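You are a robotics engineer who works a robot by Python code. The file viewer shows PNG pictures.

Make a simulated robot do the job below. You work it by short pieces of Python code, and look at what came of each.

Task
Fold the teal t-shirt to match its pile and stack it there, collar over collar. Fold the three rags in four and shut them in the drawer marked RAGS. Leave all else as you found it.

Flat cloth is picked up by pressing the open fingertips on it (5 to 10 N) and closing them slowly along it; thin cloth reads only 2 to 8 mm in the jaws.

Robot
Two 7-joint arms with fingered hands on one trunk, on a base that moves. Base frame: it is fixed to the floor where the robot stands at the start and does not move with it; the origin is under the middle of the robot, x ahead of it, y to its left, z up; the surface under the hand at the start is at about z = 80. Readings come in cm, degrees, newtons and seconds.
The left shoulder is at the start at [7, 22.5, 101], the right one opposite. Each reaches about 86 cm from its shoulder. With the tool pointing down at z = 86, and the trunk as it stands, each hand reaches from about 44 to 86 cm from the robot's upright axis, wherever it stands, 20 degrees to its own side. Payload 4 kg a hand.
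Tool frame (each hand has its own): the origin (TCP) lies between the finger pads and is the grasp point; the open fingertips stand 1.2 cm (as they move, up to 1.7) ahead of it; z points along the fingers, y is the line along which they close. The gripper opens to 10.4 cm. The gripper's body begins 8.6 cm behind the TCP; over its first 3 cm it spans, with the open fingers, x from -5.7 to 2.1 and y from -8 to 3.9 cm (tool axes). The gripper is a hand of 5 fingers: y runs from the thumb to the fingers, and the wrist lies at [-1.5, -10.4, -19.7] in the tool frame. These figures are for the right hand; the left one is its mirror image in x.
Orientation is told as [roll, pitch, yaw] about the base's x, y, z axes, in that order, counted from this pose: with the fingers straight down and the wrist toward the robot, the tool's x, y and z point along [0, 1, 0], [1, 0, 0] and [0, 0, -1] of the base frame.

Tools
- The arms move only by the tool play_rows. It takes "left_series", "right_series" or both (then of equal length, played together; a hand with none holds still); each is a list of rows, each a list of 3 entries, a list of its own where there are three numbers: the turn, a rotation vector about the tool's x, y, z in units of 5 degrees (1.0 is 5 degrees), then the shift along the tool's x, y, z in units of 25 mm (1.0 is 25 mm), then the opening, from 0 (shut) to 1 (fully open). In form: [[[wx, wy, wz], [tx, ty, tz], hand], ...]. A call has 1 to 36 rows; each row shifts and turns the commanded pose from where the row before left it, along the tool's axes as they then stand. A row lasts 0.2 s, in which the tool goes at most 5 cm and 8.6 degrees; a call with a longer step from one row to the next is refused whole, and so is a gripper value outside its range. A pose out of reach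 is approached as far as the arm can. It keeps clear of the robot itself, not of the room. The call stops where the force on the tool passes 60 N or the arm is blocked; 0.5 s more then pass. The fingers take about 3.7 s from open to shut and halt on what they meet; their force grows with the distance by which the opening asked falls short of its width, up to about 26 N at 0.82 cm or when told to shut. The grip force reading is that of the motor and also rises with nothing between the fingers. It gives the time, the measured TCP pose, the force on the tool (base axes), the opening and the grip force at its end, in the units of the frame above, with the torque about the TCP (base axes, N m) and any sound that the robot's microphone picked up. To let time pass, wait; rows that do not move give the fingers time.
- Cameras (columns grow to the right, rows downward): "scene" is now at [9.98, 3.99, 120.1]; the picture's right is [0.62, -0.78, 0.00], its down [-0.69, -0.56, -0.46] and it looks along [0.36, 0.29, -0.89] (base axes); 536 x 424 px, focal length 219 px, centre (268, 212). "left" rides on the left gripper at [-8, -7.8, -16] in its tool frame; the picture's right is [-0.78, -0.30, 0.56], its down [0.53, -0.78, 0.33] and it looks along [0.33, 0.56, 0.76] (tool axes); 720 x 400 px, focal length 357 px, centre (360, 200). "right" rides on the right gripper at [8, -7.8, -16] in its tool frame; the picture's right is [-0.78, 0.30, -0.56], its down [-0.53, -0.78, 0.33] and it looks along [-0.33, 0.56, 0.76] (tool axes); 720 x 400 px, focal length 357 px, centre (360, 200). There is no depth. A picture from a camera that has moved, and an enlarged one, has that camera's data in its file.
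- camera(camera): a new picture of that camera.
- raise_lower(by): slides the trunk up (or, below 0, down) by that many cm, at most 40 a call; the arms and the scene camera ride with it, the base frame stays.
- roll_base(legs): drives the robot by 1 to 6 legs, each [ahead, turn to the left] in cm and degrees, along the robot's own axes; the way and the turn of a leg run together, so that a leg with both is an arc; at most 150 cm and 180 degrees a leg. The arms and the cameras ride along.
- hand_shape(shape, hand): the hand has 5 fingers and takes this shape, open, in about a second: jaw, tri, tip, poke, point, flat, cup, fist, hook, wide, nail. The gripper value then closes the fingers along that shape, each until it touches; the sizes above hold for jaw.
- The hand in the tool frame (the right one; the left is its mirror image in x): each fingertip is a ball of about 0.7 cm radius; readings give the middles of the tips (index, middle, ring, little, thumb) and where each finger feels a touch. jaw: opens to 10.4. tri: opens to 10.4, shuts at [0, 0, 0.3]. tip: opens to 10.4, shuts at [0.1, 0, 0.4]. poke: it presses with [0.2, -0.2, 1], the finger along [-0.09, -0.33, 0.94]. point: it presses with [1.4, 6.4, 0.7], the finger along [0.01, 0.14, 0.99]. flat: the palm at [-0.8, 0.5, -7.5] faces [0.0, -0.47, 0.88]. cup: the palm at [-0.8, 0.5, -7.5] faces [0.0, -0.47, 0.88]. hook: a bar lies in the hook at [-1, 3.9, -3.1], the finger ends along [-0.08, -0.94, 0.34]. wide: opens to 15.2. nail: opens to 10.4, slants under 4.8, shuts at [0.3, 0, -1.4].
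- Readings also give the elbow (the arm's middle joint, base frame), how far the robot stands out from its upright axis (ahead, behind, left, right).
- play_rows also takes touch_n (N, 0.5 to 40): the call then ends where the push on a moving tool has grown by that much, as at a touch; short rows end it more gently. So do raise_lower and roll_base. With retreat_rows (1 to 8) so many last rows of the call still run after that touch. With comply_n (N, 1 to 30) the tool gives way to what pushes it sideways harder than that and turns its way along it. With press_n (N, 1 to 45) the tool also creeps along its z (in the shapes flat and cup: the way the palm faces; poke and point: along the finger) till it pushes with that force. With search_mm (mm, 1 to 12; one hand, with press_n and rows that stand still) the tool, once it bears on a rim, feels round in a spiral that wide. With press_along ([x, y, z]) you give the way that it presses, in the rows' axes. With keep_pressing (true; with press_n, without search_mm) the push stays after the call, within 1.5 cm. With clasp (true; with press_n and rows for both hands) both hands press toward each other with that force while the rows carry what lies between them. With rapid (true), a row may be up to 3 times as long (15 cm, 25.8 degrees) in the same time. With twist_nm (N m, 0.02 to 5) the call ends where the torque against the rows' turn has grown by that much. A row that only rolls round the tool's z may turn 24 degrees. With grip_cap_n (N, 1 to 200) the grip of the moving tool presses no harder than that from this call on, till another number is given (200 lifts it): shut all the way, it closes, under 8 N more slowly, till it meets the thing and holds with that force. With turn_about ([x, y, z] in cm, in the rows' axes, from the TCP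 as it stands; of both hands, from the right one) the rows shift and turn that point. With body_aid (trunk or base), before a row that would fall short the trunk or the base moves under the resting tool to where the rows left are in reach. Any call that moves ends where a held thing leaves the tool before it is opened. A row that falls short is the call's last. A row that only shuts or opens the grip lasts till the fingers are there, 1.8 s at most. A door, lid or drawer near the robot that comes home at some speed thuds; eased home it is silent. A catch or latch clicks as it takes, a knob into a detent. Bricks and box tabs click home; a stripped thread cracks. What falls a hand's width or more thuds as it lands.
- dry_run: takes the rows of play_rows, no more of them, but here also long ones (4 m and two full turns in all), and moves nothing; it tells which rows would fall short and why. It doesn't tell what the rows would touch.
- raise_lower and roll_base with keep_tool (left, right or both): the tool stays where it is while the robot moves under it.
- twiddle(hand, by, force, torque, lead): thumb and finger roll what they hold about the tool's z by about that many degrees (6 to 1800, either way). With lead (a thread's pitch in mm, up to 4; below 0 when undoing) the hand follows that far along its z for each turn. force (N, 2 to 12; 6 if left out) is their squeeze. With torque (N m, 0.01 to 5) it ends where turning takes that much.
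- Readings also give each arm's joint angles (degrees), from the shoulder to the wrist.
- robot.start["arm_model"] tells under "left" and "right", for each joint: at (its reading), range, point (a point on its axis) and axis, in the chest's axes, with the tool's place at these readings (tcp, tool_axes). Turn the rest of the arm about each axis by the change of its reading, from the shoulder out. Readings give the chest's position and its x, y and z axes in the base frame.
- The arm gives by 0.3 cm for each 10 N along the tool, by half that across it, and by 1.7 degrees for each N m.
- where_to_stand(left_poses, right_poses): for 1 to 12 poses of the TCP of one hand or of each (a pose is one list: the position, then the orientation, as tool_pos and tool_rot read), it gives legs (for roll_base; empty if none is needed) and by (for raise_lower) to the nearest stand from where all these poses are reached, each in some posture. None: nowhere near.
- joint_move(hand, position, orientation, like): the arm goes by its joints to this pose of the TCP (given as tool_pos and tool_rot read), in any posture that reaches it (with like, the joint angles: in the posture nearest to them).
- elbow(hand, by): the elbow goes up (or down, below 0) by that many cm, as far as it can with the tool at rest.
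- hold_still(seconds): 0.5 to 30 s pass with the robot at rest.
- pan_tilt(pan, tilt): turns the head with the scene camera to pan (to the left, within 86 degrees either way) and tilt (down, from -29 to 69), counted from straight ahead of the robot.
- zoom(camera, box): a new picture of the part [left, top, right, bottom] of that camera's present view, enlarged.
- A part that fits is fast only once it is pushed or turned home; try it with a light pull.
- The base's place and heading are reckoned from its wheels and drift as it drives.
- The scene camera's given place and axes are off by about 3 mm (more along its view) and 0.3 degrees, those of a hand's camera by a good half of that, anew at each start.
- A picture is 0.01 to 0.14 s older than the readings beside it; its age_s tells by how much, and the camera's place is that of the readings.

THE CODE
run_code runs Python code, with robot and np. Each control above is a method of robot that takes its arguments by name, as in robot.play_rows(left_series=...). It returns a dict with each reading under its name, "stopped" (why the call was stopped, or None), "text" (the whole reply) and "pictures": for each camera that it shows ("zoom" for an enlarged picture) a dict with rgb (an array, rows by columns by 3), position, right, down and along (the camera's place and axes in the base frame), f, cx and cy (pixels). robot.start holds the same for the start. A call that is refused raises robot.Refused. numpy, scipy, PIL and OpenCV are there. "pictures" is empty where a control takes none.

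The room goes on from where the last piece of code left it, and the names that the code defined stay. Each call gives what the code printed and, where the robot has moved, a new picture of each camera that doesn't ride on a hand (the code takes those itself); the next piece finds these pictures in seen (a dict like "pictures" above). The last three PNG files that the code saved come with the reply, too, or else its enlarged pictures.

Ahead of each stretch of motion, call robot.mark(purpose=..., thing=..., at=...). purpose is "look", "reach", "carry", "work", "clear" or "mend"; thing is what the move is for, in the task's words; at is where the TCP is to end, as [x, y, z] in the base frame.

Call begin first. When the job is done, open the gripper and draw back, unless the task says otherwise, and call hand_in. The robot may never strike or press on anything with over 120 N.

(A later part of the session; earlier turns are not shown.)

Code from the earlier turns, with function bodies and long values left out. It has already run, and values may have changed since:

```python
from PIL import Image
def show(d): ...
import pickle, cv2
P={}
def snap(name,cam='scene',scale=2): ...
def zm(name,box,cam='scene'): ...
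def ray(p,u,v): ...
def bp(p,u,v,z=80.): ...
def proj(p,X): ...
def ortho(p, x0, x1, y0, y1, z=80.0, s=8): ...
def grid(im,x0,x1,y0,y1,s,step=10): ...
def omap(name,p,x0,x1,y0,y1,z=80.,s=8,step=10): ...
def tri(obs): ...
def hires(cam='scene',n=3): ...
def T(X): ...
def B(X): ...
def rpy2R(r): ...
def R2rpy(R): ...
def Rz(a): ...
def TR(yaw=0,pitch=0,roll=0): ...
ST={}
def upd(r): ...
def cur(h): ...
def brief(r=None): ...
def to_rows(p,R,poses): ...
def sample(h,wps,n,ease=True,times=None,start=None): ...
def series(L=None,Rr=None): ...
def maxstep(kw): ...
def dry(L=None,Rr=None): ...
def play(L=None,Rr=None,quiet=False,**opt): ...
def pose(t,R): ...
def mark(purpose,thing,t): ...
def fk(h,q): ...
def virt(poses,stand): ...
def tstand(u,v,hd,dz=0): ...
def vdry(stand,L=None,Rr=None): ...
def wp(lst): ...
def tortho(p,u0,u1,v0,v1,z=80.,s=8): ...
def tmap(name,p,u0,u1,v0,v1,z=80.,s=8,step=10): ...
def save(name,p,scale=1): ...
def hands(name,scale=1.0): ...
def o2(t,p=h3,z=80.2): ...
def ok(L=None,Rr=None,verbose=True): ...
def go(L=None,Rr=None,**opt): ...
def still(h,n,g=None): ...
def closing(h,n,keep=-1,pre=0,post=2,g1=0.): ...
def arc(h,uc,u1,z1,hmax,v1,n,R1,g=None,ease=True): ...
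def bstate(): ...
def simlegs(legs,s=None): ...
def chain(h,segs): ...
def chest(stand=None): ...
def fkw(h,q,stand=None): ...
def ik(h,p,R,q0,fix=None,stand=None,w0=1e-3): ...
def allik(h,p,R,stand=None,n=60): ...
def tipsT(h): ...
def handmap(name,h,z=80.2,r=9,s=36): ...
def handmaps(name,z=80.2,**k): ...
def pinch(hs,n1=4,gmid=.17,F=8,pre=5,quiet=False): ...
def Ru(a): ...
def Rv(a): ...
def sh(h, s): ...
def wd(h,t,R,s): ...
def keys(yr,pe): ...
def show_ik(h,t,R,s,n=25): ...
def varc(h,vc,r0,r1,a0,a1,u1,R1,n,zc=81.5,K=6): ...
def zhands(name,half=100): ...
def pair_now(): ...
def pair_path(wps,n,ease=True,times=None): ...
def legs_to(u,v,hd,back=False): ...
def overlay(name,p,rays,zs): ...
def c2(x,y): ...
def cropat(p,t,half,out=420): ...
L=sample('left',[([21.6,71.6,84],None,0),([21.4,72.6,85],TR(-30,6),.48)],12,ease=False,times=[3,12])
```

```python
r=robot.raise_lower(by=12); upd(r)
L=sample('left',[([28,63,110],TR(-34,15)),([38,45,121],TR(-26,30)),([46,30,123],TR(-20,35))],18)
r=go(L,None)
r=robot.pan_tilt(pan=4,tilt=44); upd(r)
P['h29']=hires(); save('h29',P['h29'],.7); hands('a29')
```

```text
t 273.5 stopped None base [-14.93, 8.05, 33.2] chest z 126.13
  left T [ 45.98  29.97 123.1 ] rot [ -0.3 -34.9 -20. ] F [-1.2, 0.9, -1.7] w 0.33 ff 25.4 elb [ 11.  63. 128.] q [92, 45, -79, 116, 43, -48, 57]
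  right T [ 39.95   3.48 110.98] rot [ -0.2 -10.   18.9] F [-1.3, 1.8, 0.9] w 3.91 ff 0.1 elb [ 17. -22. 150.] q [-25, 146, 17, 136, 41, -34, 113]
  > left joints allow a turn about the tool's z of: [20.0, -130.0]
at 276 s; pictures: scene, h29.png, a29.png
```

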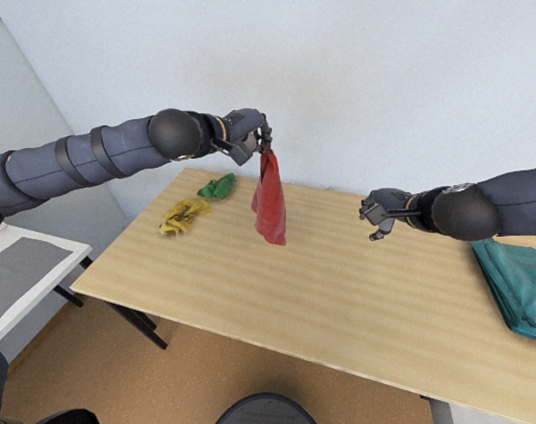

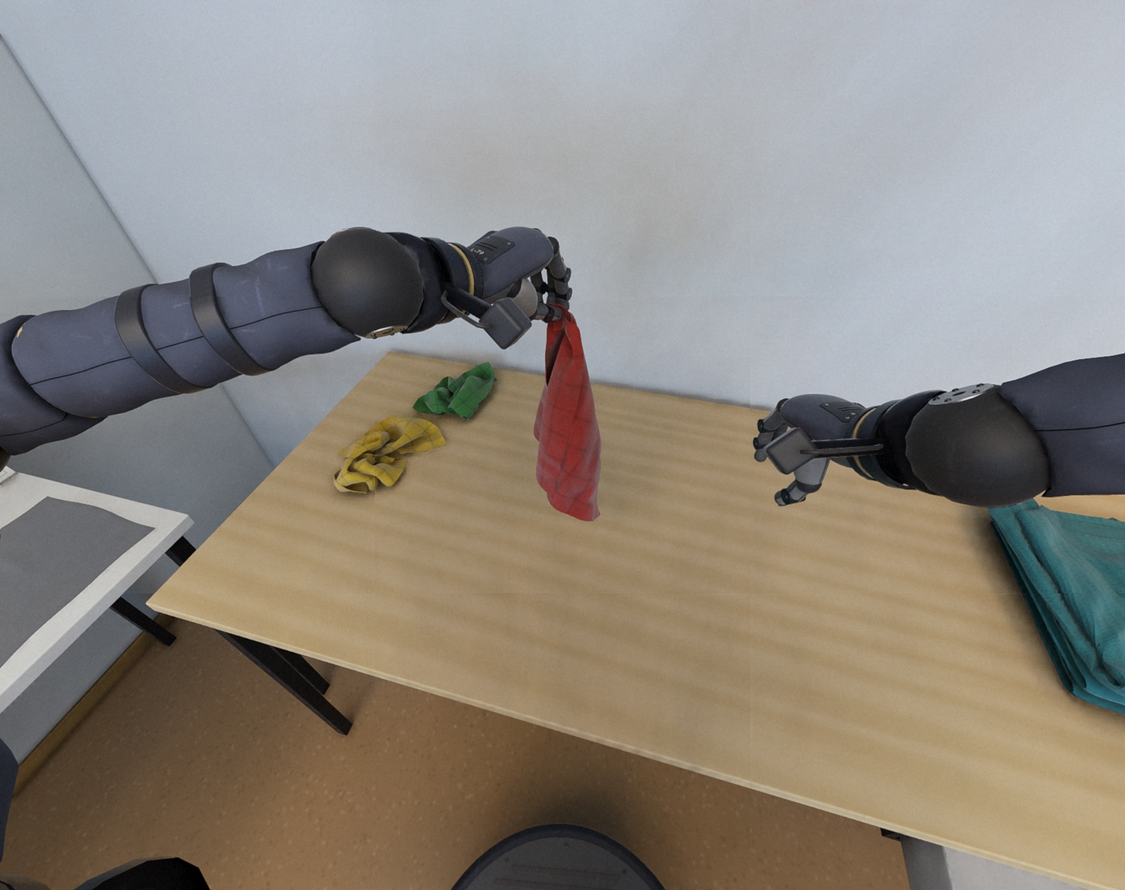

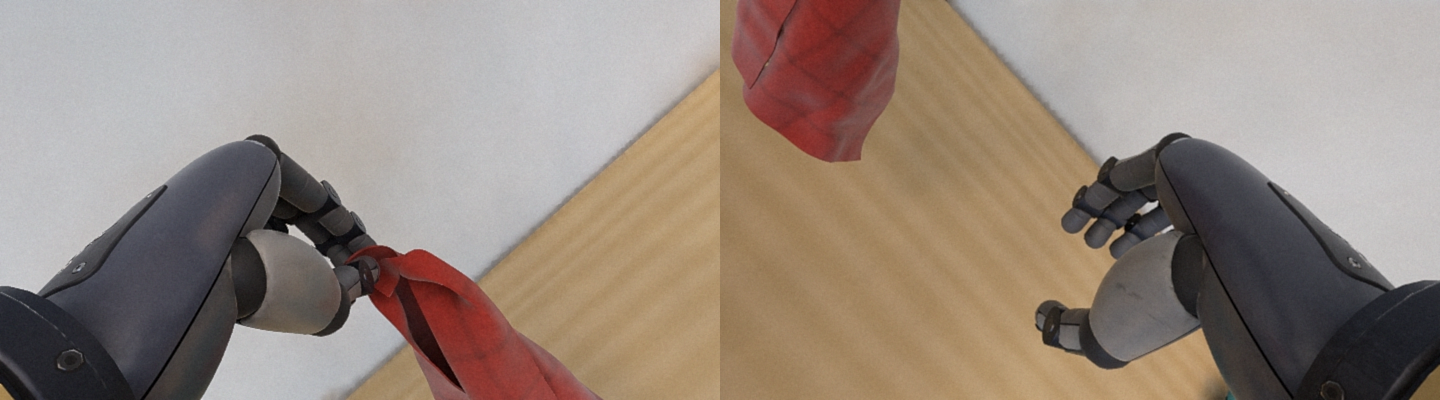

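```python
def zz(box,cam): return robot.zoom(camera=cam,box=box)['pictures']['zoom']
s1=zz([235,140,305,200],'scene'); s2=zz([235,195,305,255],'scene'); Image.fromarray(np.vstack([s1['rgb'],s2['rgb']])).save('z1.png')
l1=zm('z2',[330,230,630,400],'left'); r1=zm('z3',[0,0,300,170],'right')
```

```text
at 276 s; pictures: z1.png, z2.png, z3.png
```

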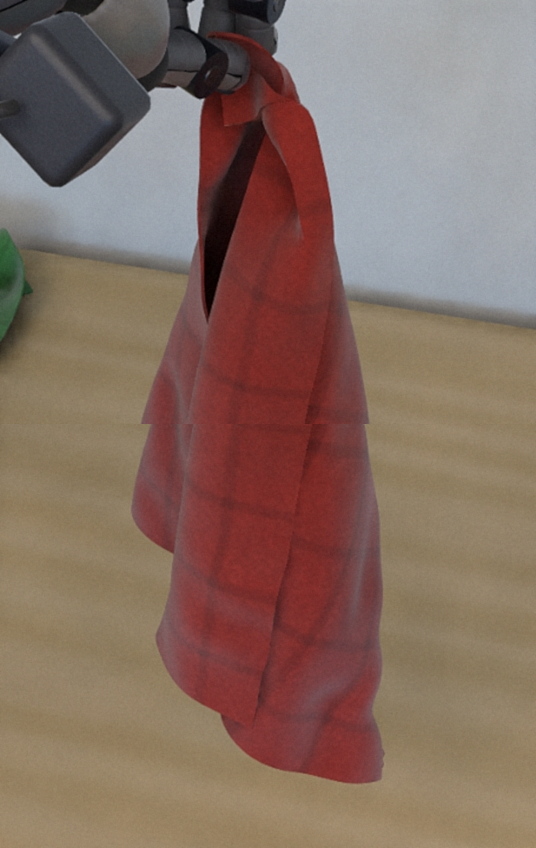

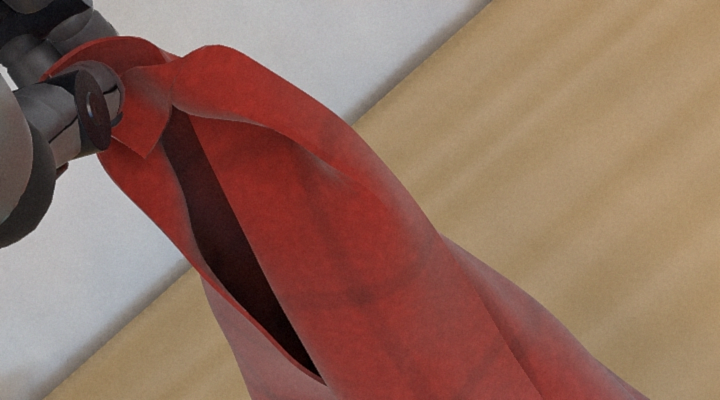

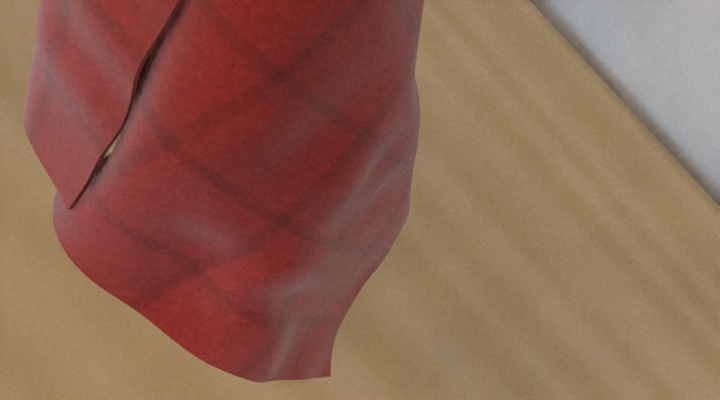

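```python
for nm,a,b in[('B',(254,303),(71,208)),('C',(382,352),(330,377)),('C2',(384,330),(330,377))]:
    X,e=tri([(s2,*a),(r1,*b)]); print(nm,T(X),e)
def epi(p,u,v,q,poly):
    """point of ray (p,u,v) whose image in q is nearest to polyline poly"""
    best=None; poly=np.array(poly,float); pts=np.vstack([np.linspace(poly[i],poly[i+1],40) for i in range(len(poly)-1)])
    d=ray(p,u,v); d=d/np.linalg.norm(d)
    for s in np.arange(8,110,.1):
        X=np.array(p['position'])+d*s
        if (X-q['position'])@np.array(q['along'])<3: continue
        e=np.linalg.norm(pts-proj(q,X),axis=1).min()
        if best is None or e<best[0]: best=(e,X)
    return T(best[1]),round(best[0],1)
edge=[(71,208),(104,155),(128,110),(140,68),(182,0)]
for a in[(262,265),(272,215),(282,160),(292,110)]: print('edge',epi(s2,*a,r1,edge))
for a in[(220,289),(185,268),(157,225)]: print('flap bottom',epi(s2,*a,r1,[(71,208),(45,170),(25,125)]))
for a in[(222,293),(245,330),(300,348),(360,358)]: print('inner bottom',epi(s2,*a,r1,[(54,215),(62,250),(100,290),(150,320),(200,360),(260,381),(330,377)]))
print(T(P['a29R']['position']),T(P['h29']['position']))
```

```text
B [41.04 27.71 97.09] [array([1.5, 6.7]), array([ 3.7, -8.3])]
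C [49.05 23.49 85.93] [array([-1. , -3.5]), array([-1.5,  3.3])]
C2 [48.7  23.24 87.42] [array([2.1, 6.3]), array([ 2.1, -6.6])]
edge (array([41.87, 27.67, 99.02]), np.float64(0.4))
edge (array([ 42.35,  27.4 , 101.64]), np.float64(0.4))
edge (array([ 42.99,  27.19, 104.23]), np.float64(1.0))
edge (array([ 43.78,  27.03, 106.26]), np.float64(42.5))
flap bottom (array([40.91, 29.2 , 98.09]), np.float64(0.7))
flap bottom (array([42.28, 31.19, 97.24]), np.float64(23.6))
flap bottom (array([44.54, 33.21, 96.94]), np.float64(83.2))
inner bottom (array([42.33, 29.57, 96.06]), np.float64(51.9))
inner bottom (array([40.71, 28.08, 96.  ]), np.float64(0.3))
inner bottom (array([39.63, 25.43, 97.07]), np.float64(0.2))
inner bottom (array([40.58, 23.09, 96.05]), np.float64(0.3))
[ 27.4    7.62 125.29] [  1.76  16.61 147.65]
at 276 s; pictures: none, as the robot has not moved
```

```python
def enh(im):
    g=cv2.GaussianBlur(im[...,0].astype('f4'),(0,0),1.6); b=cv2.GaussianBlur(g,(0,0),12); e=np.clip(128+(g-b)*9,0,255).astype('u1'); return np.dstack([e]*3)
def epidraw(src,pts,dst,zs):
    a=enh(src['rgb']); b=enh(dst['rgb']); cols=[(255,0,0),(0,200,0),(0,80,255),(255,160,0),(200,0,200),(0,200,200)]
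    for (u,v),c in zip(pts,cols):
        cv2.circle(a,(u,v),5,c,1)
        for z in zs:
            x,y=proj(dst,bp(src,u,v,z)); cv2.circle(b,(int(x),int(y)),2,c,-1)
            if z%2==0: cv2.putText(b,str(z),(int(x)+3,int(y)),0,.35,c,1,cv2.LINE_AA)
    H=max(a.shape[0],b.shape[0]); pad=lambda m:np.pad(m,((0,H-m.shape[0]),(0,0),(0,0)))
    return np.hstack([pad(a),pad(b)])
im=epidraw(r1,[(195,270),(280,222),(290,80),(120,208),(71,208)],s2,range(88,103))
Image.fromarray(im).resize((int(im.shape[1]*1.3),int(im.shape[0]*1.3))).save('e.png')
```

```text
at 276 s; pictures: e.png
```

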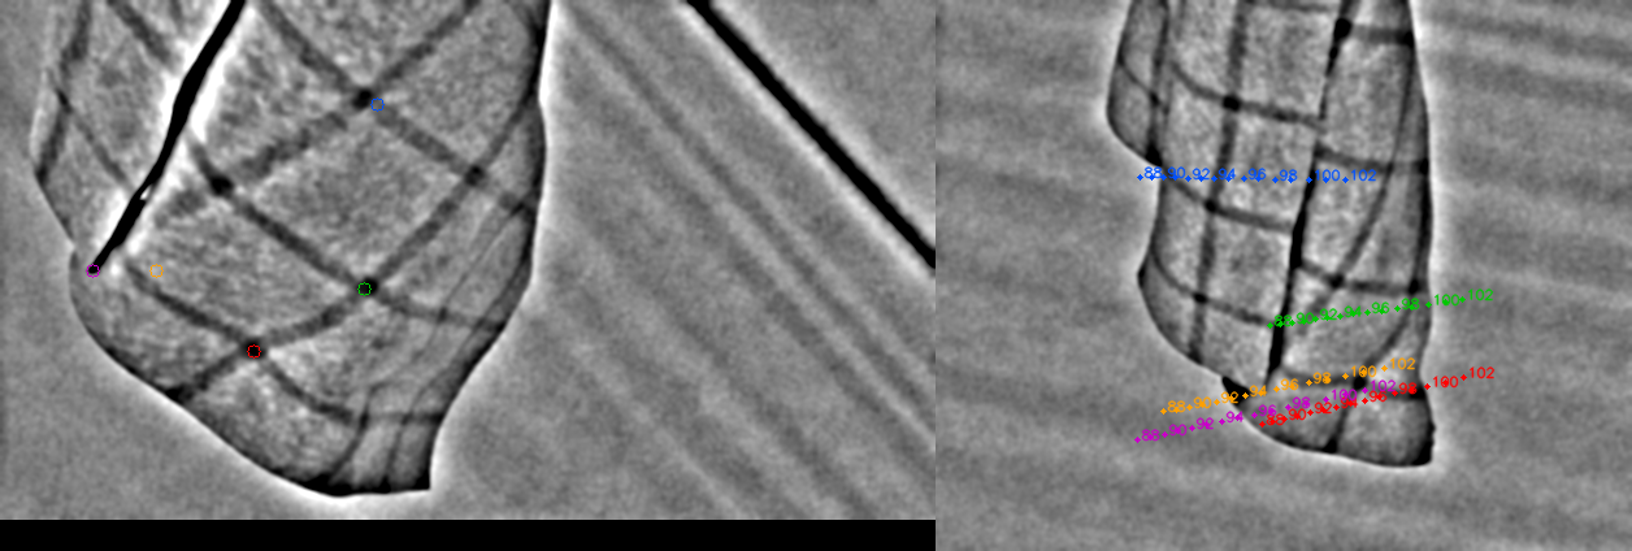

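```python
def S2(x,y): return (s2,x/1.3-720,y/1.3)
def R1(x,y): return (r1,x/1.3,y/1.3)
for nm,a,b in[('in1',(1360,383),(254,351)),('in2',(1419,290),(366,287)),('in3',(1338,283),(221,186)),('in4',(1388,165),(364,98)),('in5',(1335,450),(178,398)),('flap x',(1200,298),(62,97)),('flap e',(1280,325),(130,195))]:
    X,e=tri([S2(*a),R1(*b)]); print(nm,T(X),e)
```

```text
in1 [43.08 25.08 96.11] [array([1.7, 6.8]), array([ 3.3, -8. ])]
in2 [44.51 23.65 99.67] [array([0.8, 5.3]), array([ 3.2, -6. ])]
in3 [ 42.38  25.83 101.56] [array([0.8, 6.1]), array([ 4.1, -7.3])]
in4 [ 44.68  24.96 104.65] [array([0. , 7.1]), array([ 5.7, -7.8])]
in5 [41.52 25.47 94.38] [array([1.9, 6.3]), array([ 2.7, -7.7])]
flap x [42.13 30.24 99.77] [array([0.7, 6.2]), array([ 4.3, -7.5])]
flap e [41.66 27.45 99.79] [array([1.2, 7.4]), array([ 4.7, -9.1])]
at 276 s; pictures: none, as the robot has not moved
```

```python
mark('work','red rag, spread out',[62,24,86])
r=robot.roll_base(legs=[[0,-12]]); upd(r); print(bstate())
L=sample('left',[([34,24,120],TR(15,12)),([35,24,114],TR(15,14)),([43,24,105.5],TR(15,20)),([54,24,94],TR(12,28)),([62,24,86],TR(10,30))],32)
r=go(L,None)
P['z30']=zm('z1',[170,190,330,320]); tmap('m',P['z30'],18,68,0,45,81,16,5);
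```

```text
[-10.89  12.98  -0.2 ]
t 284.3 stopped None base [-14.85, 8.16, 21.0] chest z 126.11
  left T [61.93 24.   86.01] rot [  0.2 -29.9   9.9] F [-2.0, 0.5, 1.2] w 0.31 ff 26.0 elb [ 27.  42. 116.] q [73, 14, -117, 64, 4, -57, 118]
  right T [ 36.79  -7.02 110.98] rot [ -0.2 -10.    6.8] F [0.3, 1.5, 0.5] w 3.91 ff 0.0 elb [  9. -27. 150.] q [-25, 146, 17, 136, 41, -34, 113]
  > left joints allow a turn about the tool's z of: [120.0, -70.0]
at 284 s; pictures: scene, z1.png, m.png
```

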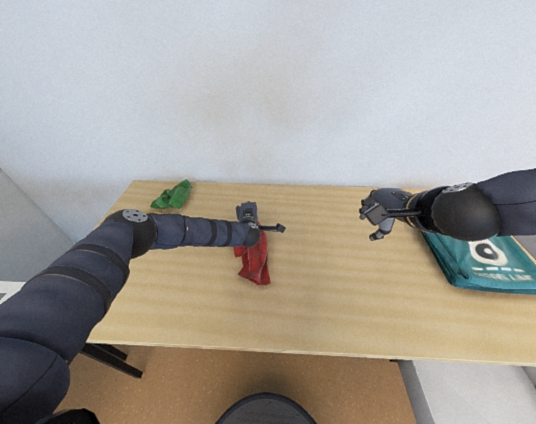

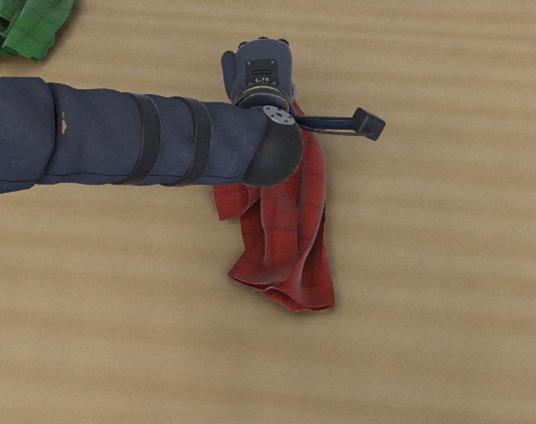

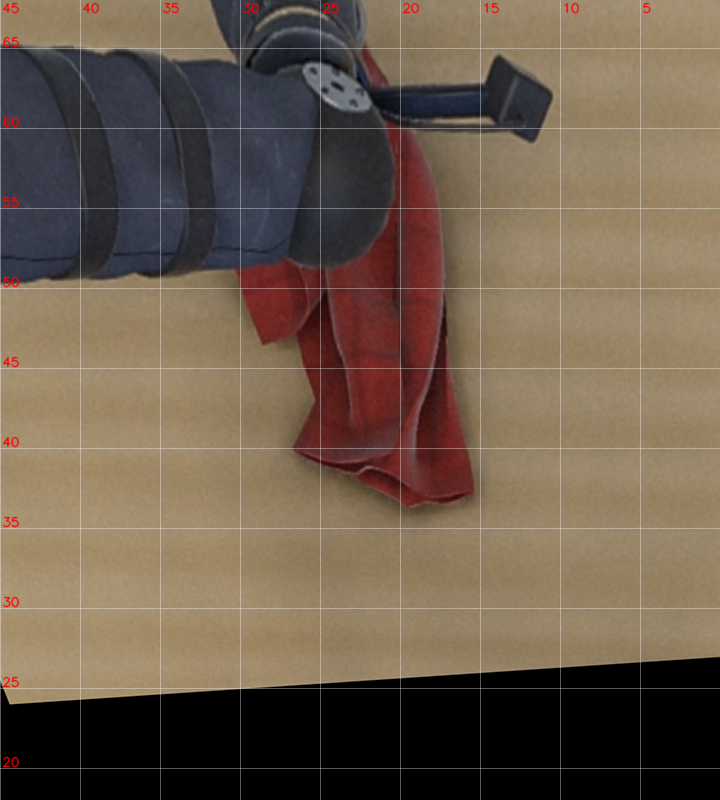

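```python
P['z31']=zm('z1',[222,232,292,290]); p=hires('left',2); save('l',p); q=hires('right',2); P['r31']=q; save('r',q)
```

```text
at 284 s; pictures: z1.png, l.png, r.png
```

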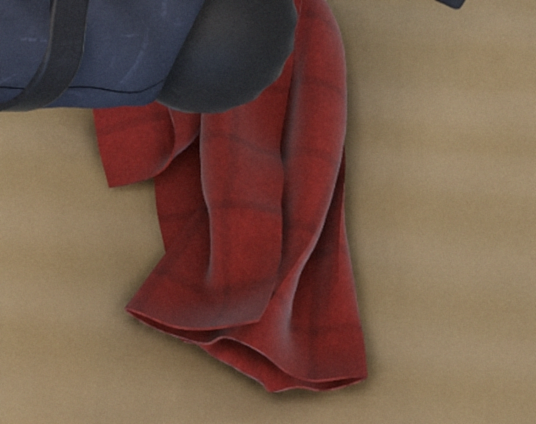

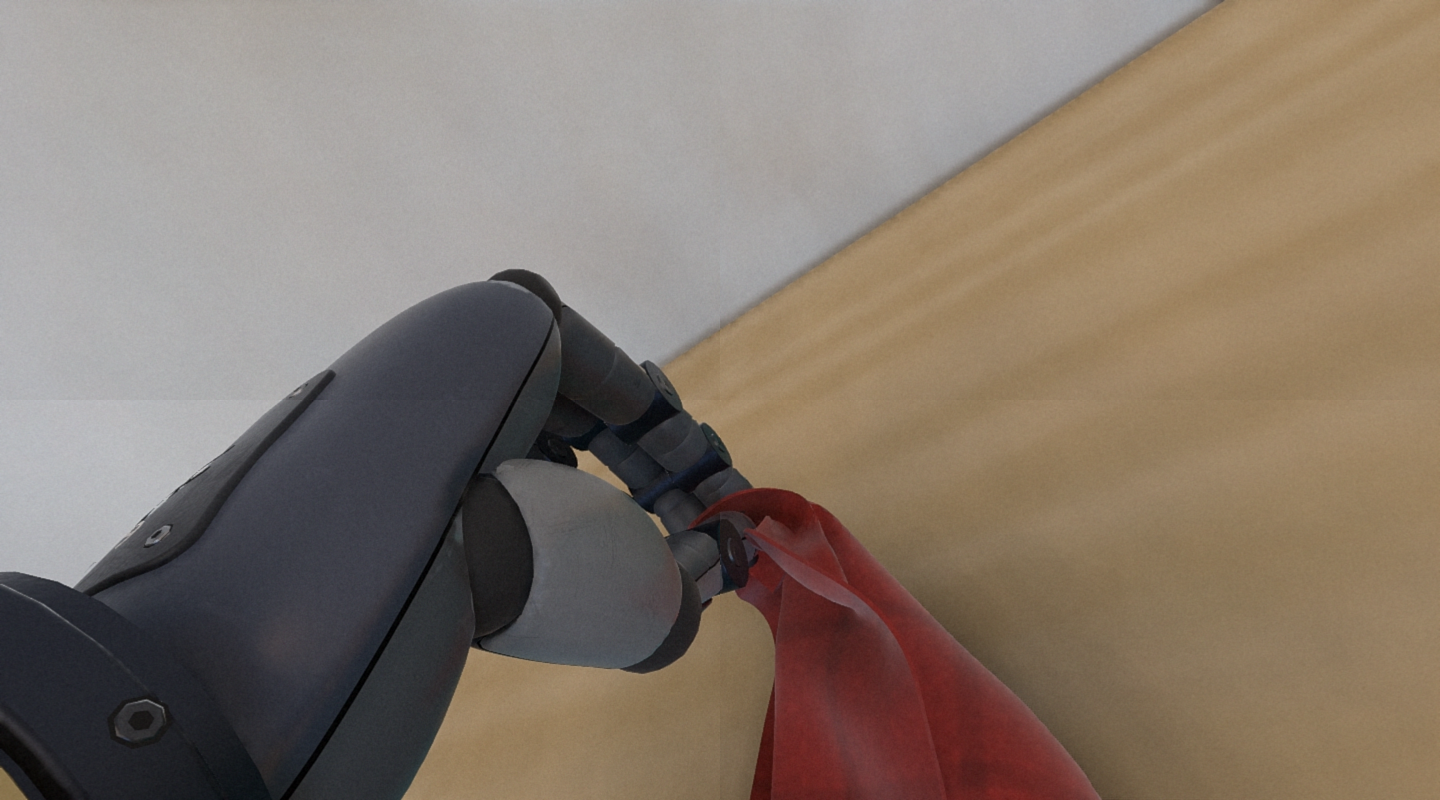

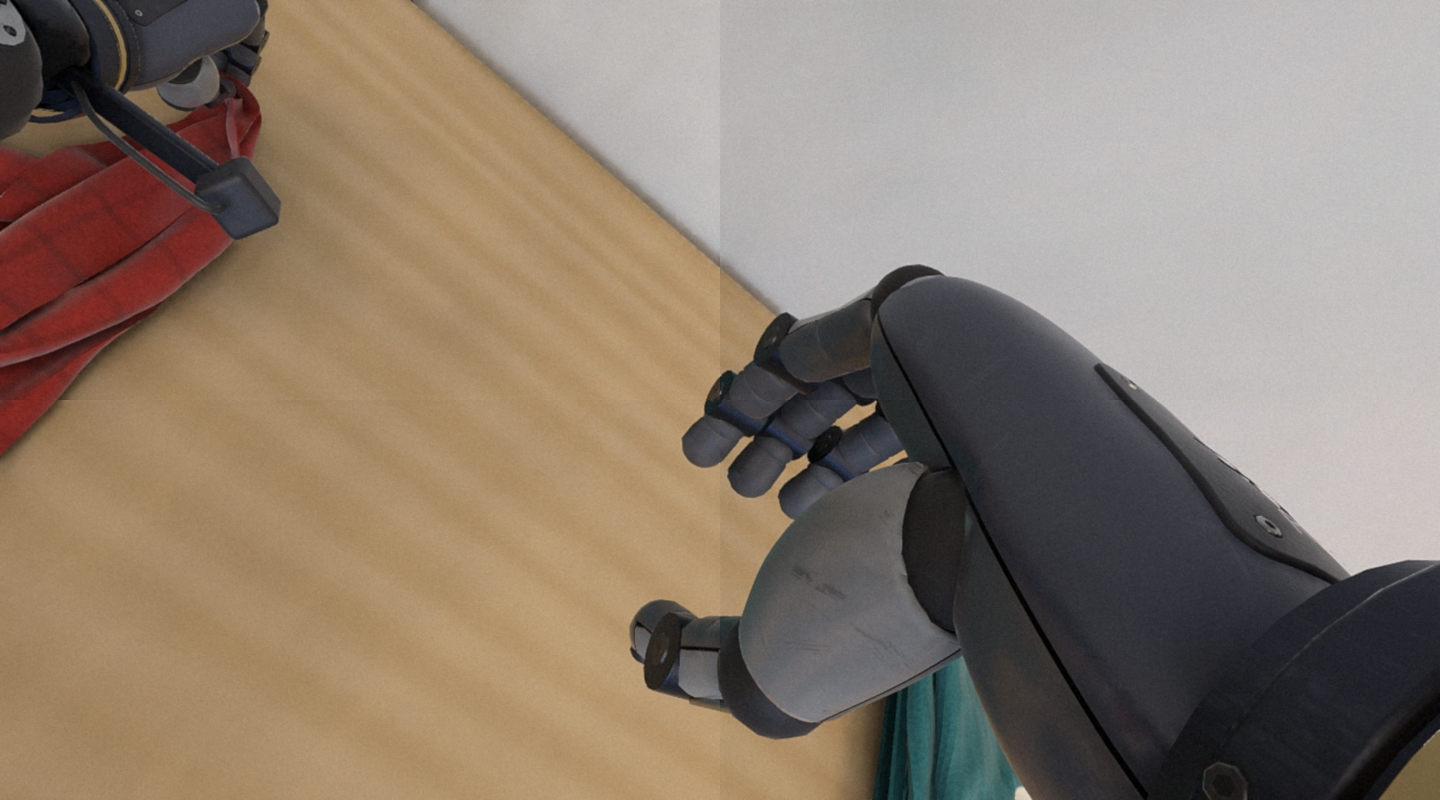

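```python
mark('reach','red rag, second corner',[42.5,22.3,82])
r=go(sample('left',[([61.5,25,85.5],TR(-15,4))],7),None)
qa=np.array(ST['right_joint angles']); tgt=[39,15,95]
for q1 in(75,90):
    q,e=ik('right',B(tgt),TR(10,4),np.array([q1,25,-110,115,40,-75,110.]),fix=lambda q,pts:[(q[0]-q1)*.05]); print(q.round(0),e.round(2))
    path=np.array([T(fkw('right',qa+(q-qa)*f)[0]) for f in np.linspace(0,1,9)]); print(path.round(0).tolist())
P['z32']=zm('z1',[215,205,305,290])
```

```text
t 286.1 stopped None base [-14.85, 8.16, 21.0] chest z 126.11
  left T [61.6  25.02 85.53] rot [ -0.2  -4.2 -15.1] F [-1.4, -1.4, -1.0] w 0.31 ff 25.7 elb [ 28.  43. 121.] q [84, 15, -127, 53, 72, -20, 51]
  right T [ 36.79  -7.03 110.99] rot [ -0.2 -10.    6.8] F [-0.4, 1.2, 0.2] w 3.91 ff 0.1 elb [  9. -27. 150.] q [-25, 146, 17, 136, 41, -34, 113]
  > left joints allow a turn about the tool's z of: [0.0, -70.0]
[ 75.  21. -96. 110.  31. -80.  87.] 0.0
[[37.0, -7.0, 111.0], [39.0, -19.0, 114.0], [39.0, -28.0, 112.0], [38.0, -30.0, 106.0], [39.0, -25.0, 100.0], [40.0, -15.0, 95.0], [41.0, -3.0, 93.0], [40.0, 7.0, 94.0], [39.0, 15.0, 95.0]]
[  90.   17. -113.  110.   38.  -71.  100.] 0.0
[[37.0, -7.0, 111.0], [39.0, -20.0, 114.0], [38.0, -27.0, 112.0], [38.0, -28.0, 106.0], [40.0, -21.0, 100.0], [41.0, -9.0, 96.0], [41.0, 3.0, 95.0], [39.0, 11.0, 95.0], [39.0, 15.0, 95.0]]
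at 286 s; pictures: scene, z1.png
```

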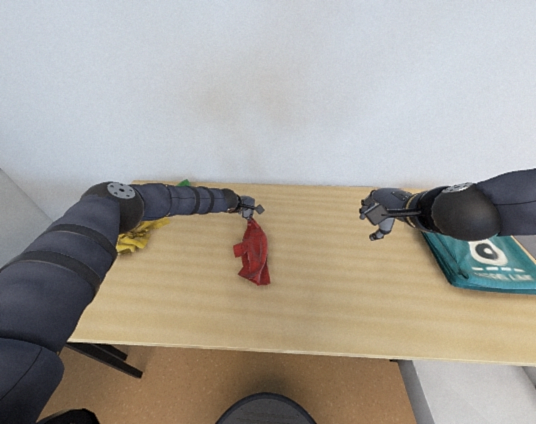

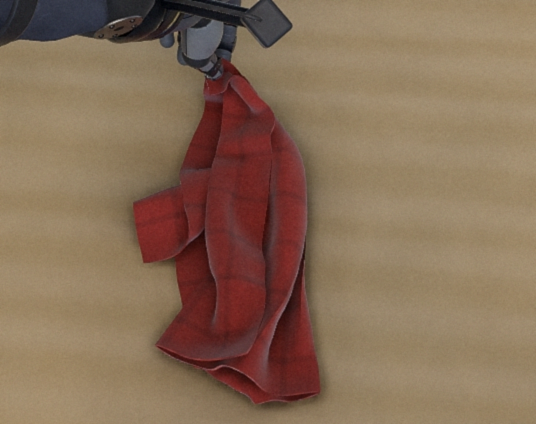

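```python
tgt=[40,17,92]
q,e=ik('right',B(tgt),TR(5,4),np.array([80,25,-110,115,40,-75,110.]),fix=lambda q,pts:[(q[0]-80)*.05]); ps=pose(tgt,TR(5,4))
r=robot.joint_move(hand='right',position=ps[:3],orientation=ps[3:],like=q.round(1).tolist()); brief(r)
P['r33']=hires('right',2); save('r',P['r33'])
```

```text
t 291.3 stopped None base [-14.85, 8.17, 21.0] chest z 126.12
  left T [61.58 25.   85.47] rot [ -0.2  -4.1 -15.1] F [-0.3, 1.3, -1.9] w 0.31 ff 26.6 elb [ 28.  43. 121.] q [83, 15, -127, 53, 72, -20, 51]
  right T [40.06 16.96 91.95] rot [ 0.  -3.7  4.8] F [-2.0, 1.3, 0.6] w 3.91 ff 0.1 elb [ 28. -15. 120.] q [80, 14, -106, 103, 34, -77, 98]
at 291 s; pictures: scene, r.png
```

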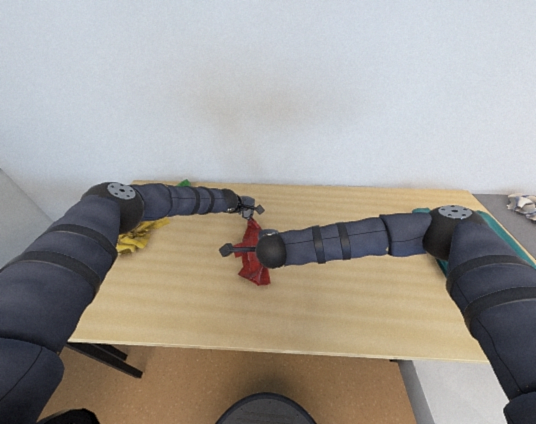

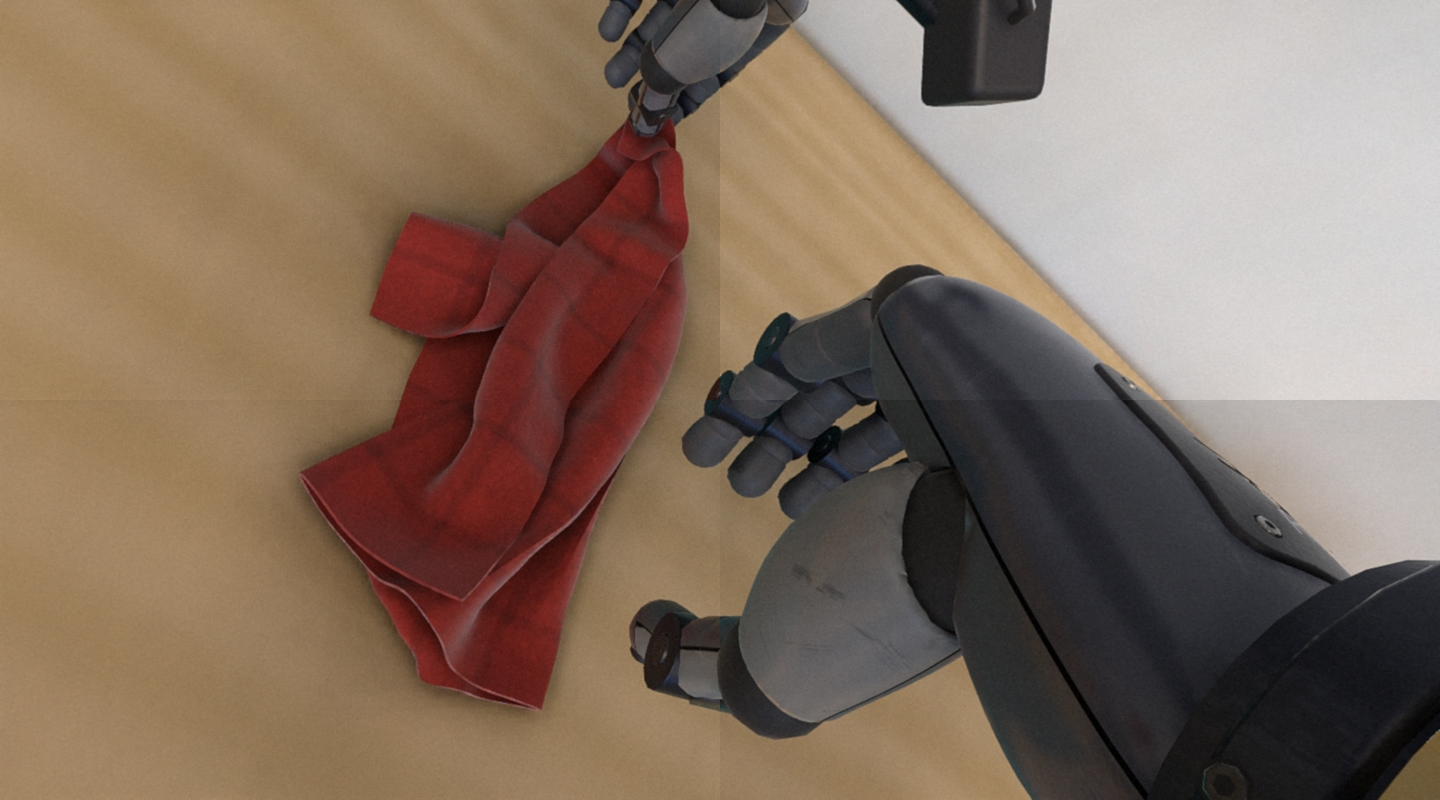

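```python
pr=P['r33']; z=P['z31']
for nm,a,b in[('B',(462,599),(258,321)),('U fold',(301,473),(126,309)),('R fold',(541,710),(367,378)),('left bit',(370,315),(108,187)),('cross',(474,440),(218,203)),('edge x',(548,476),(281,217))]:
    X,e=tri([(pr,*a),(z,*b)]); print(nm,T(X),e)
tmap('m',pr,32,56,12,34,82,32,2);
```

```text
B [37.46 20.19 84.83] [array([ 3.3, -1. ]), array([-1.6,  1.8])]
U fold [38.53 26.21 83.41] [array([0.4, 0.1]), array([-0.2,  0.2])]
R fold [36.53 15.39 82.1 ] [array([ 3.4, -1.6]), array([-1.7,  2.3])]
left bit [41.97 27.25 87.65] [array([3.4, 0.2]), array([-1.7,  1.2])]
cross [41.31 22.56 87.15] [array([18.2, -6.7]), array([-7.8, 10.6])]
edge x [42.99 19.77 84.19] [array([ 5.4, -3.6]), array([-2. ,  4.7])]
at 291 s; pictures: m.png
```

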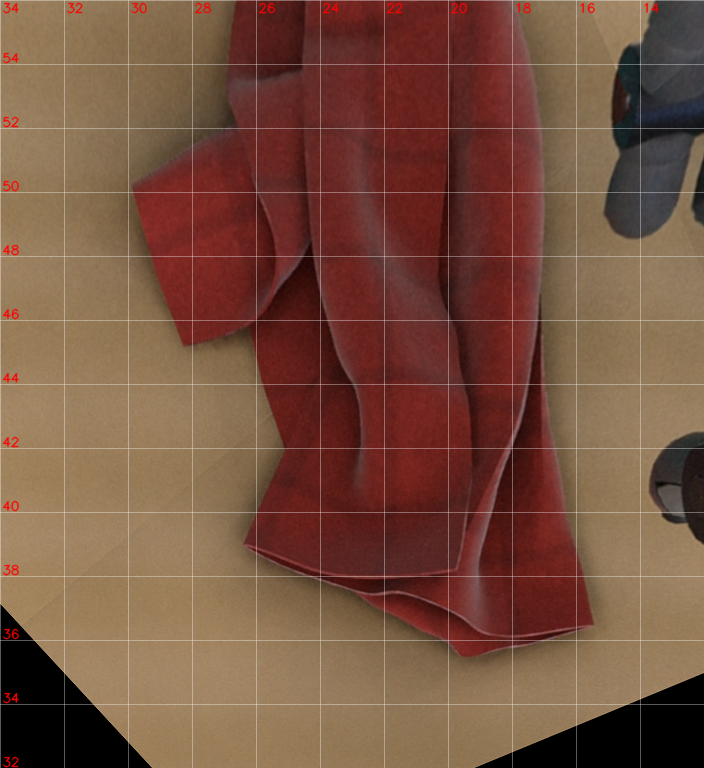

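```python
r=go(None,sample('right',[([41.5,21,89],TR(8,4),.45),([42.0,21.6,86.5],TR(8,4),.45)],7))
p=hires('right',2); P['r34']=p; save('r',p)
```

```text
t 293.1 stopped None base [-14.85, 8.17, 21.0] chest z 126.21
  left T [61.59 25.02 85.48] rot [ -0.2  -4.1 -15.1] F [-0.5, 1.3, -1.8] w 0.31 ff 26.3 elb [ 28.  43. 121.] q [83, 15, -127, 53, 72, -20, 51]
  right T [41.97 21.62 86.54] rot [-0.2 -4.4  8.1] F [-0.9, 1.4, 0.8] w 4.59 ff 0.1 elb [ 27. -10. 116.] q [74, 5, -108, 88, 29, -69, 96]
  > right joints allow a turn about the tool's z of: [80.0, -60.0]
at 293 s; pictures: scene, r.png
```

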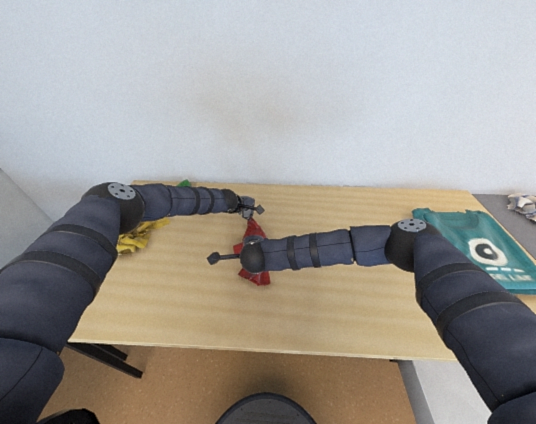

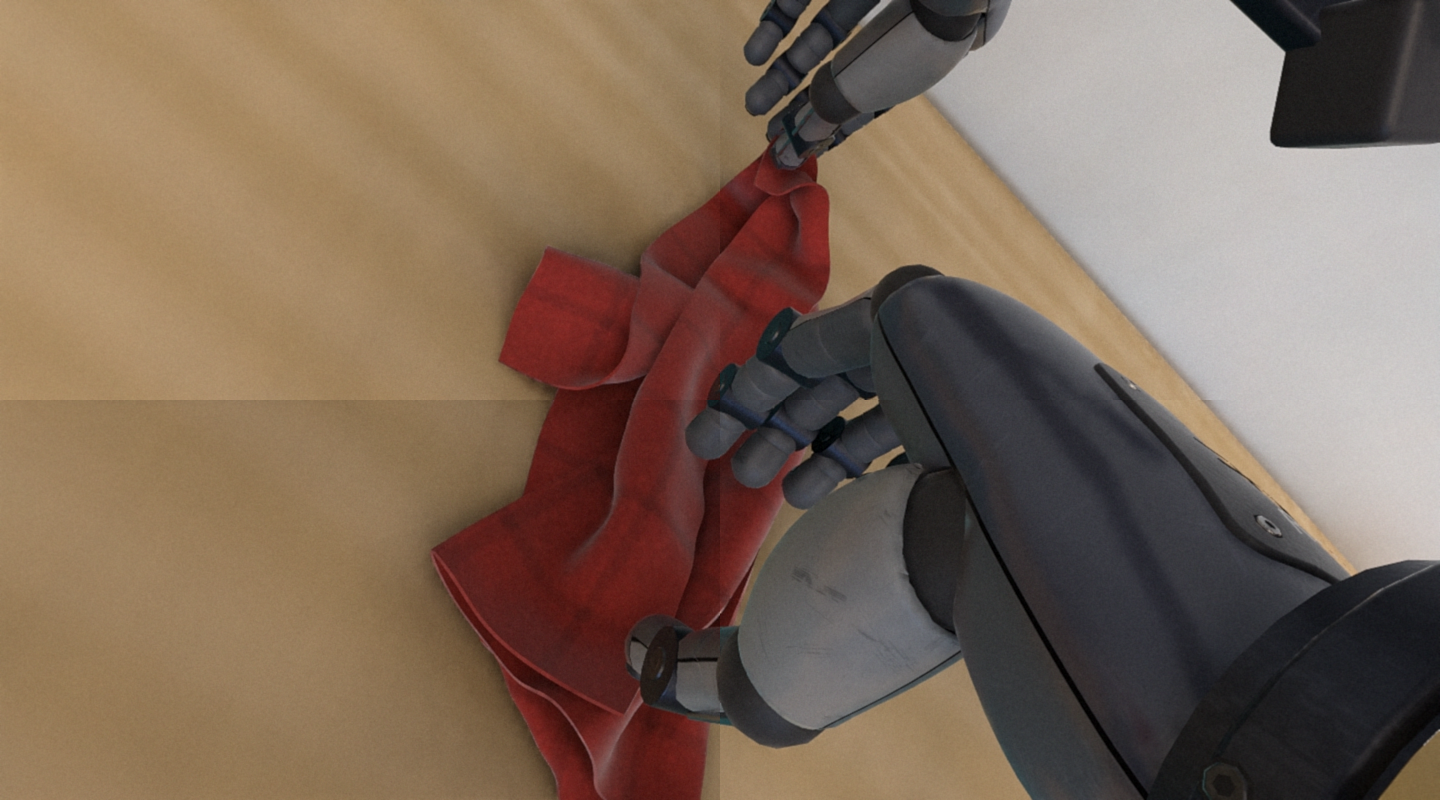

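```python
p=P['r34']
for nm,a,b in[('B',(462,599),(622,715)),('U fold',(301,473),(431,551)),('left bit',(370,315),(499,360)),('left bit2',(412,212),(547,247)),('edge x',(548,476),(694,555))]:
    X,e=tri([(pr,*a),(p,*b)]); print(nm,T(X),e)
print(tipsT('right')); handmap('hm','right',83.5);
```

```text
B [37.88 19.96 83.1 ] [array([-0.5,  0.9]), array([ 0.6, -1.1])]
U fold [39.43 26.47 80.59] [array([-0.6,  0.9]), array([ 0.7, -1.2])]
left bit [46.44 28.6  79.83] [array([-0. ,  0.1]), array([ 0. , -0.2])]
left bit2 [50.65 30.   81.36] [array([0., 1.]), array([ 0.1, -1.2])]
edge x [44.12 19.38 81.53] [array([-0.3,  0.8]), array([ 0.4, -1. ])]
[[44.92 22.63 86.35]
 [45.16 20.97 86.33]
 [45.32 19.26 86.78]
 [45.79 17.92 88.05]
 [38.91 21.2  86.  ]]
at 293 s; pictures: hm.png
```

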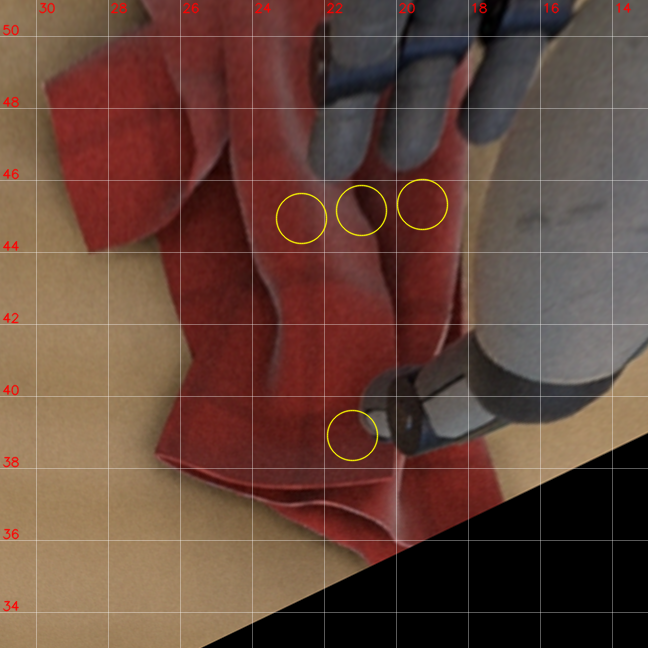

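```python
r=go(None,sample('right',[([41.9,21.4,82.8],TR(8,4))],4),quiet=True)
r=play(None,still('right',6),press_n=8,keep_pressing=True); print(ST['right_fingertips'])
zm('z1',[250,170,430,370],'right')
r=play(None,closing('right',5,0,post=0,g1=.27),press_n=8,keep_pressing=True); print(ST['right_fingertips'])
zm('z2',[250,170,430,370],'right');
```

```text
t 295.7 stopped None base [-14.85, 8.16, 21.0] chest z 126.22
  left T [61.52 25.01 85.55] rot [ -0.2  -4.2 -15.1] F [-0.1, 2.0, -1.9] w 0.31 ff 26.1 elb [ 28.  43. 121.] q [83, 15, -127, 53, 72, -20, 51]
  right T [41.94 21.48 81.63] rot [ 0.4 -3.7  8.1] F [-0.9, 1.0, 8.4] w 4.68 ff 0.0 elb [ 26. -10. 113.] q [68, 4, -110, 81, 25, -64, 96]
  > left_mean force: [-0.35, 1.45, -1.88]
  > right_mean force: [-0.63, 1.28, 2.59]
  > right_still pressing with: 8
  > right joints allow a turn about the tool's z of: [60.0, -60.0]
[[0.59, 3.04, 0.42], [-1.09, 3.04, 0.45], [-2.81, 3.0, 0.0], [-4.2, 3.37, -1.24], [-0.04, -3.13, 0.3]]
t 299.4 stopped None base [-14.85, 8.17, 21.0] chest z 126.22
  left T [61.52 25.02 85.55] rot [ -0.2  -4.2 -15.1] F [-0.7, 1.5, -0.9] w 0.31 ff 26.1 elb [ 28.  43. 121.] q [83, 15, -127, 53, 72, -20, 51]
  right T [42.06 21.52 81.33] rot [ 0.5 -4.   8. ] F [1.1, 1.5, 8.9] w 2.44 ff 1.2 elb [ 26. -10. 113.] q [68, 4, -110, 81, 25, -64, 96]
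  > left_mean force: [-0.72, 2.16, -1.6]
  > right_mean force: [-0.23, 0.92, 6.87]
  > right_still pressing with: 8
  > right joints allow a turn about the tool's z of: [60.0, -60.0]
[[0.57, 1.91, 0.4], [-1.06, 2.03, 0.34], [-2.76, 1.52, -0.11], [-4.18, 1.58, -1.18], [0.03, -1.12, 0.04]]
at 299 s; pictures: scene, z1.png, z2.png
```

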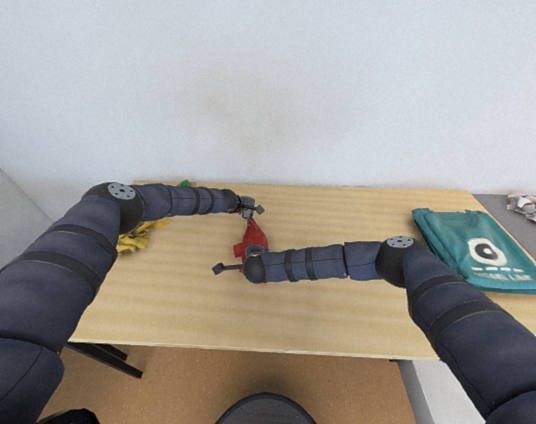

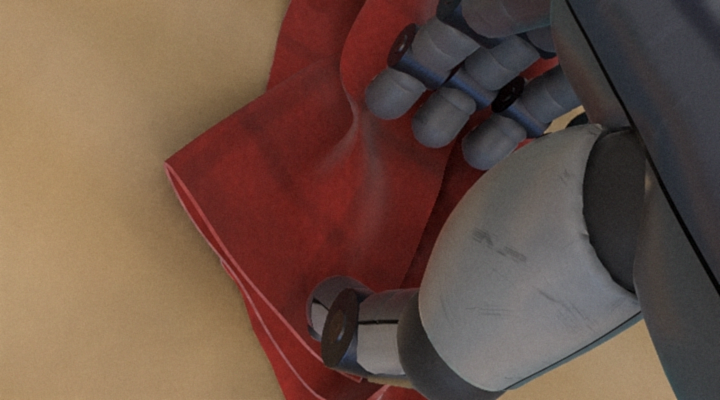

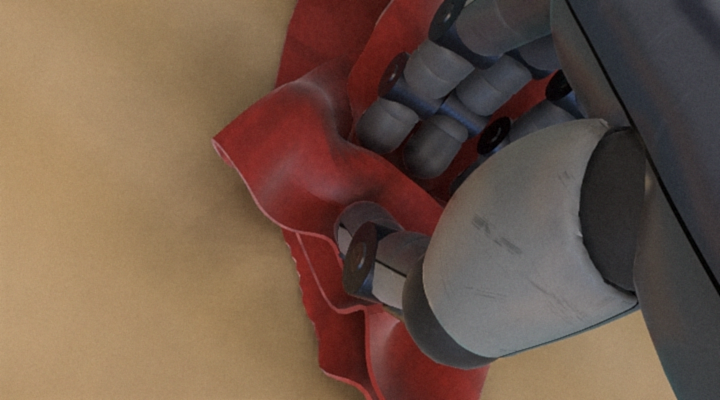

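```python
r=play(None,closing('right',5,0,post=2,g1=0),press_n=6); print(ST['right_fingertips'])
mark('work','red rag, spread out',[45,8,110])
r=go(sample('left',[([60,26,91],None)],6),sample('right',[([42,19.5,90],TR(10,4))],6)); print(ST['right_fingertips'])
zm('z2',[170,130,470,400],'right'); zm('z1',[195,190,305,300]);
```

```text
t 301.7 stopped None base [-14.85, 8.17, 21.0] chest z 126.21
  left T [61.53 25.01 85.53] rot [ -0.2  -4.2 -15.1] F [-0.5, 1.2, -0.9] w 0.31 ff 25.4 elb [ 28.  43. 121.] q [83, 15, -127, 53, 72, -20, 51]
  right T [42.04 21.49 81.32] rot [ 0.4 -4.2  8.1] F [-0.4, 1.5, 6.4] w 0.78 ff 26.5 elb [ 26. -10. 113.] q [68, 4, -110, 81, 24, -64, 97]
  > left_mean force: [-0.67, 1.21, -0.93]
  > right_mean force: [0.35, 0.79, 6.33]
  > right joints allow a turn about the tool's z of: [60.0, -60.0]
[[0.5, 1.41, 0.38], [-1.23, 1.18, 0.27], [-2.79, 0.82, -0.02], [-4.29, 0.85, -1.24], [0.08, -0.01, -0.08]]
t 303.4 stopped None base [-14.85, 8.16, 21.0] chest z 126.09
  left T [60.08 26.1  90.95] rot [ -0.2  -4.2 -15.1] F [-1.0, -0.9, -1.0] w 0.31 ff 26.2 elb [ 27.  47. 125.] q [89, 23, -121, 67, 65, -28, 54]
  right T [42.   19.46 89.67] rot [ 0.1 -3.8  9.8] F [-0.6, 0.9, 0.5] w 0.29 ff 26.3 elb [ 28. -13. 118.] q [77, 11, -106, 95, 32, -70, 92]
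  > left joints allow a turn about the tool's z of: [0.0, -90.0]
  > right joints allow a turn about the tool's z of: [100.0, -50.0]
[[1.11, 0.85, 0.37], [-1.0, 1.01, 0.32], [-2.83, 0.44, -0.01], [-4.25, 0.58, -1.17], [0.09, 0.1, -0.14]]
at 304 s; pictures: scene, z2.png, z1.png
```

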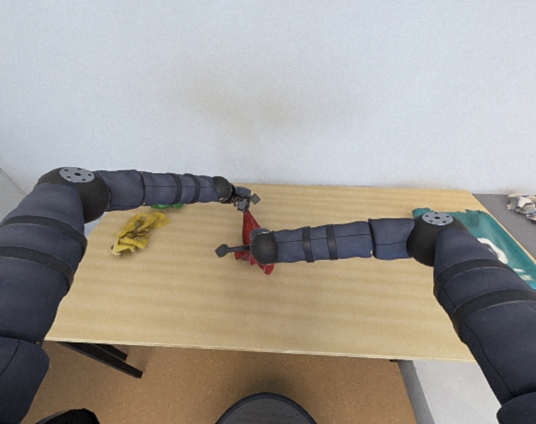

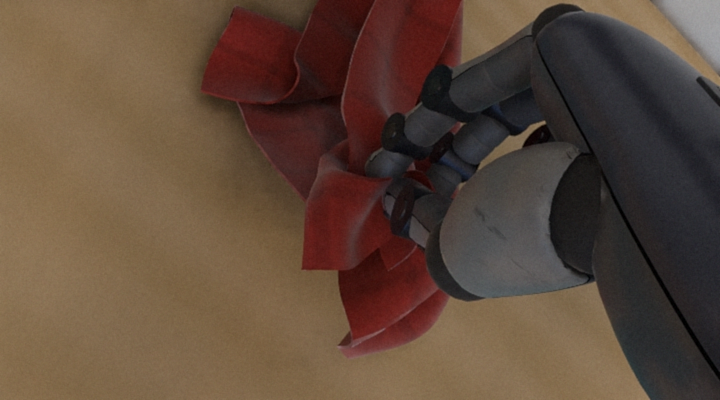

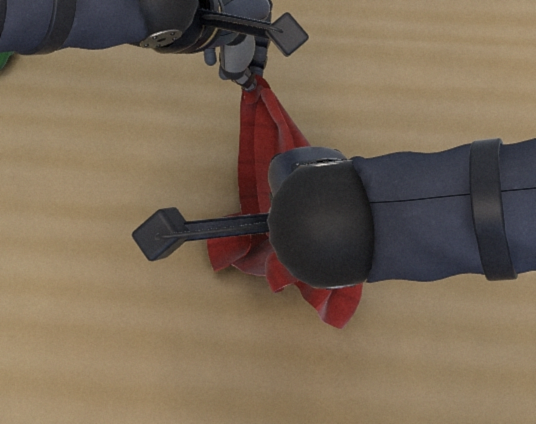

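```python
L=sample('left',[([56,28,103],TR(-25,5)),([48,26,113],TR(-40,8))],18); Rr=sample('right',[([43,13,102],TR(35,5)),([48,6,113],TR(60,8))],18)
r=go(L,Rr)
zm('z1',[205,140,345,290]); hands('a35')
```

```text
t 307.8 stopped None base [-14.85, 8.16, 21.0] chest z 126.14
  left T [ 47.96  25.94 113.01] rot [  0.1  -7.7 -40. ] F [-1.3, 0.3, -1.7] w 0.31 ff 26.2 elb [ 18.  58. 136.] q [115, 46, -115, 103, 92, -37, 19]
  right T [ 48.06   6.23 113.08] rot [-0.2 -8.  60.1] F [-1.2, 1.4, -0.3] w 0.22 ff 26.1 elb [ 22. -29. 130.] q [99, 40, -94, 92, 104, -47, -11]
  > left joints allow a turn about the tool's z of: [160.0, -170.0]
  > right joints allow a turn about the tool's z of: [200.0, -110.0]
at 308 s; pictures: scene, z1.png, a35.png
```

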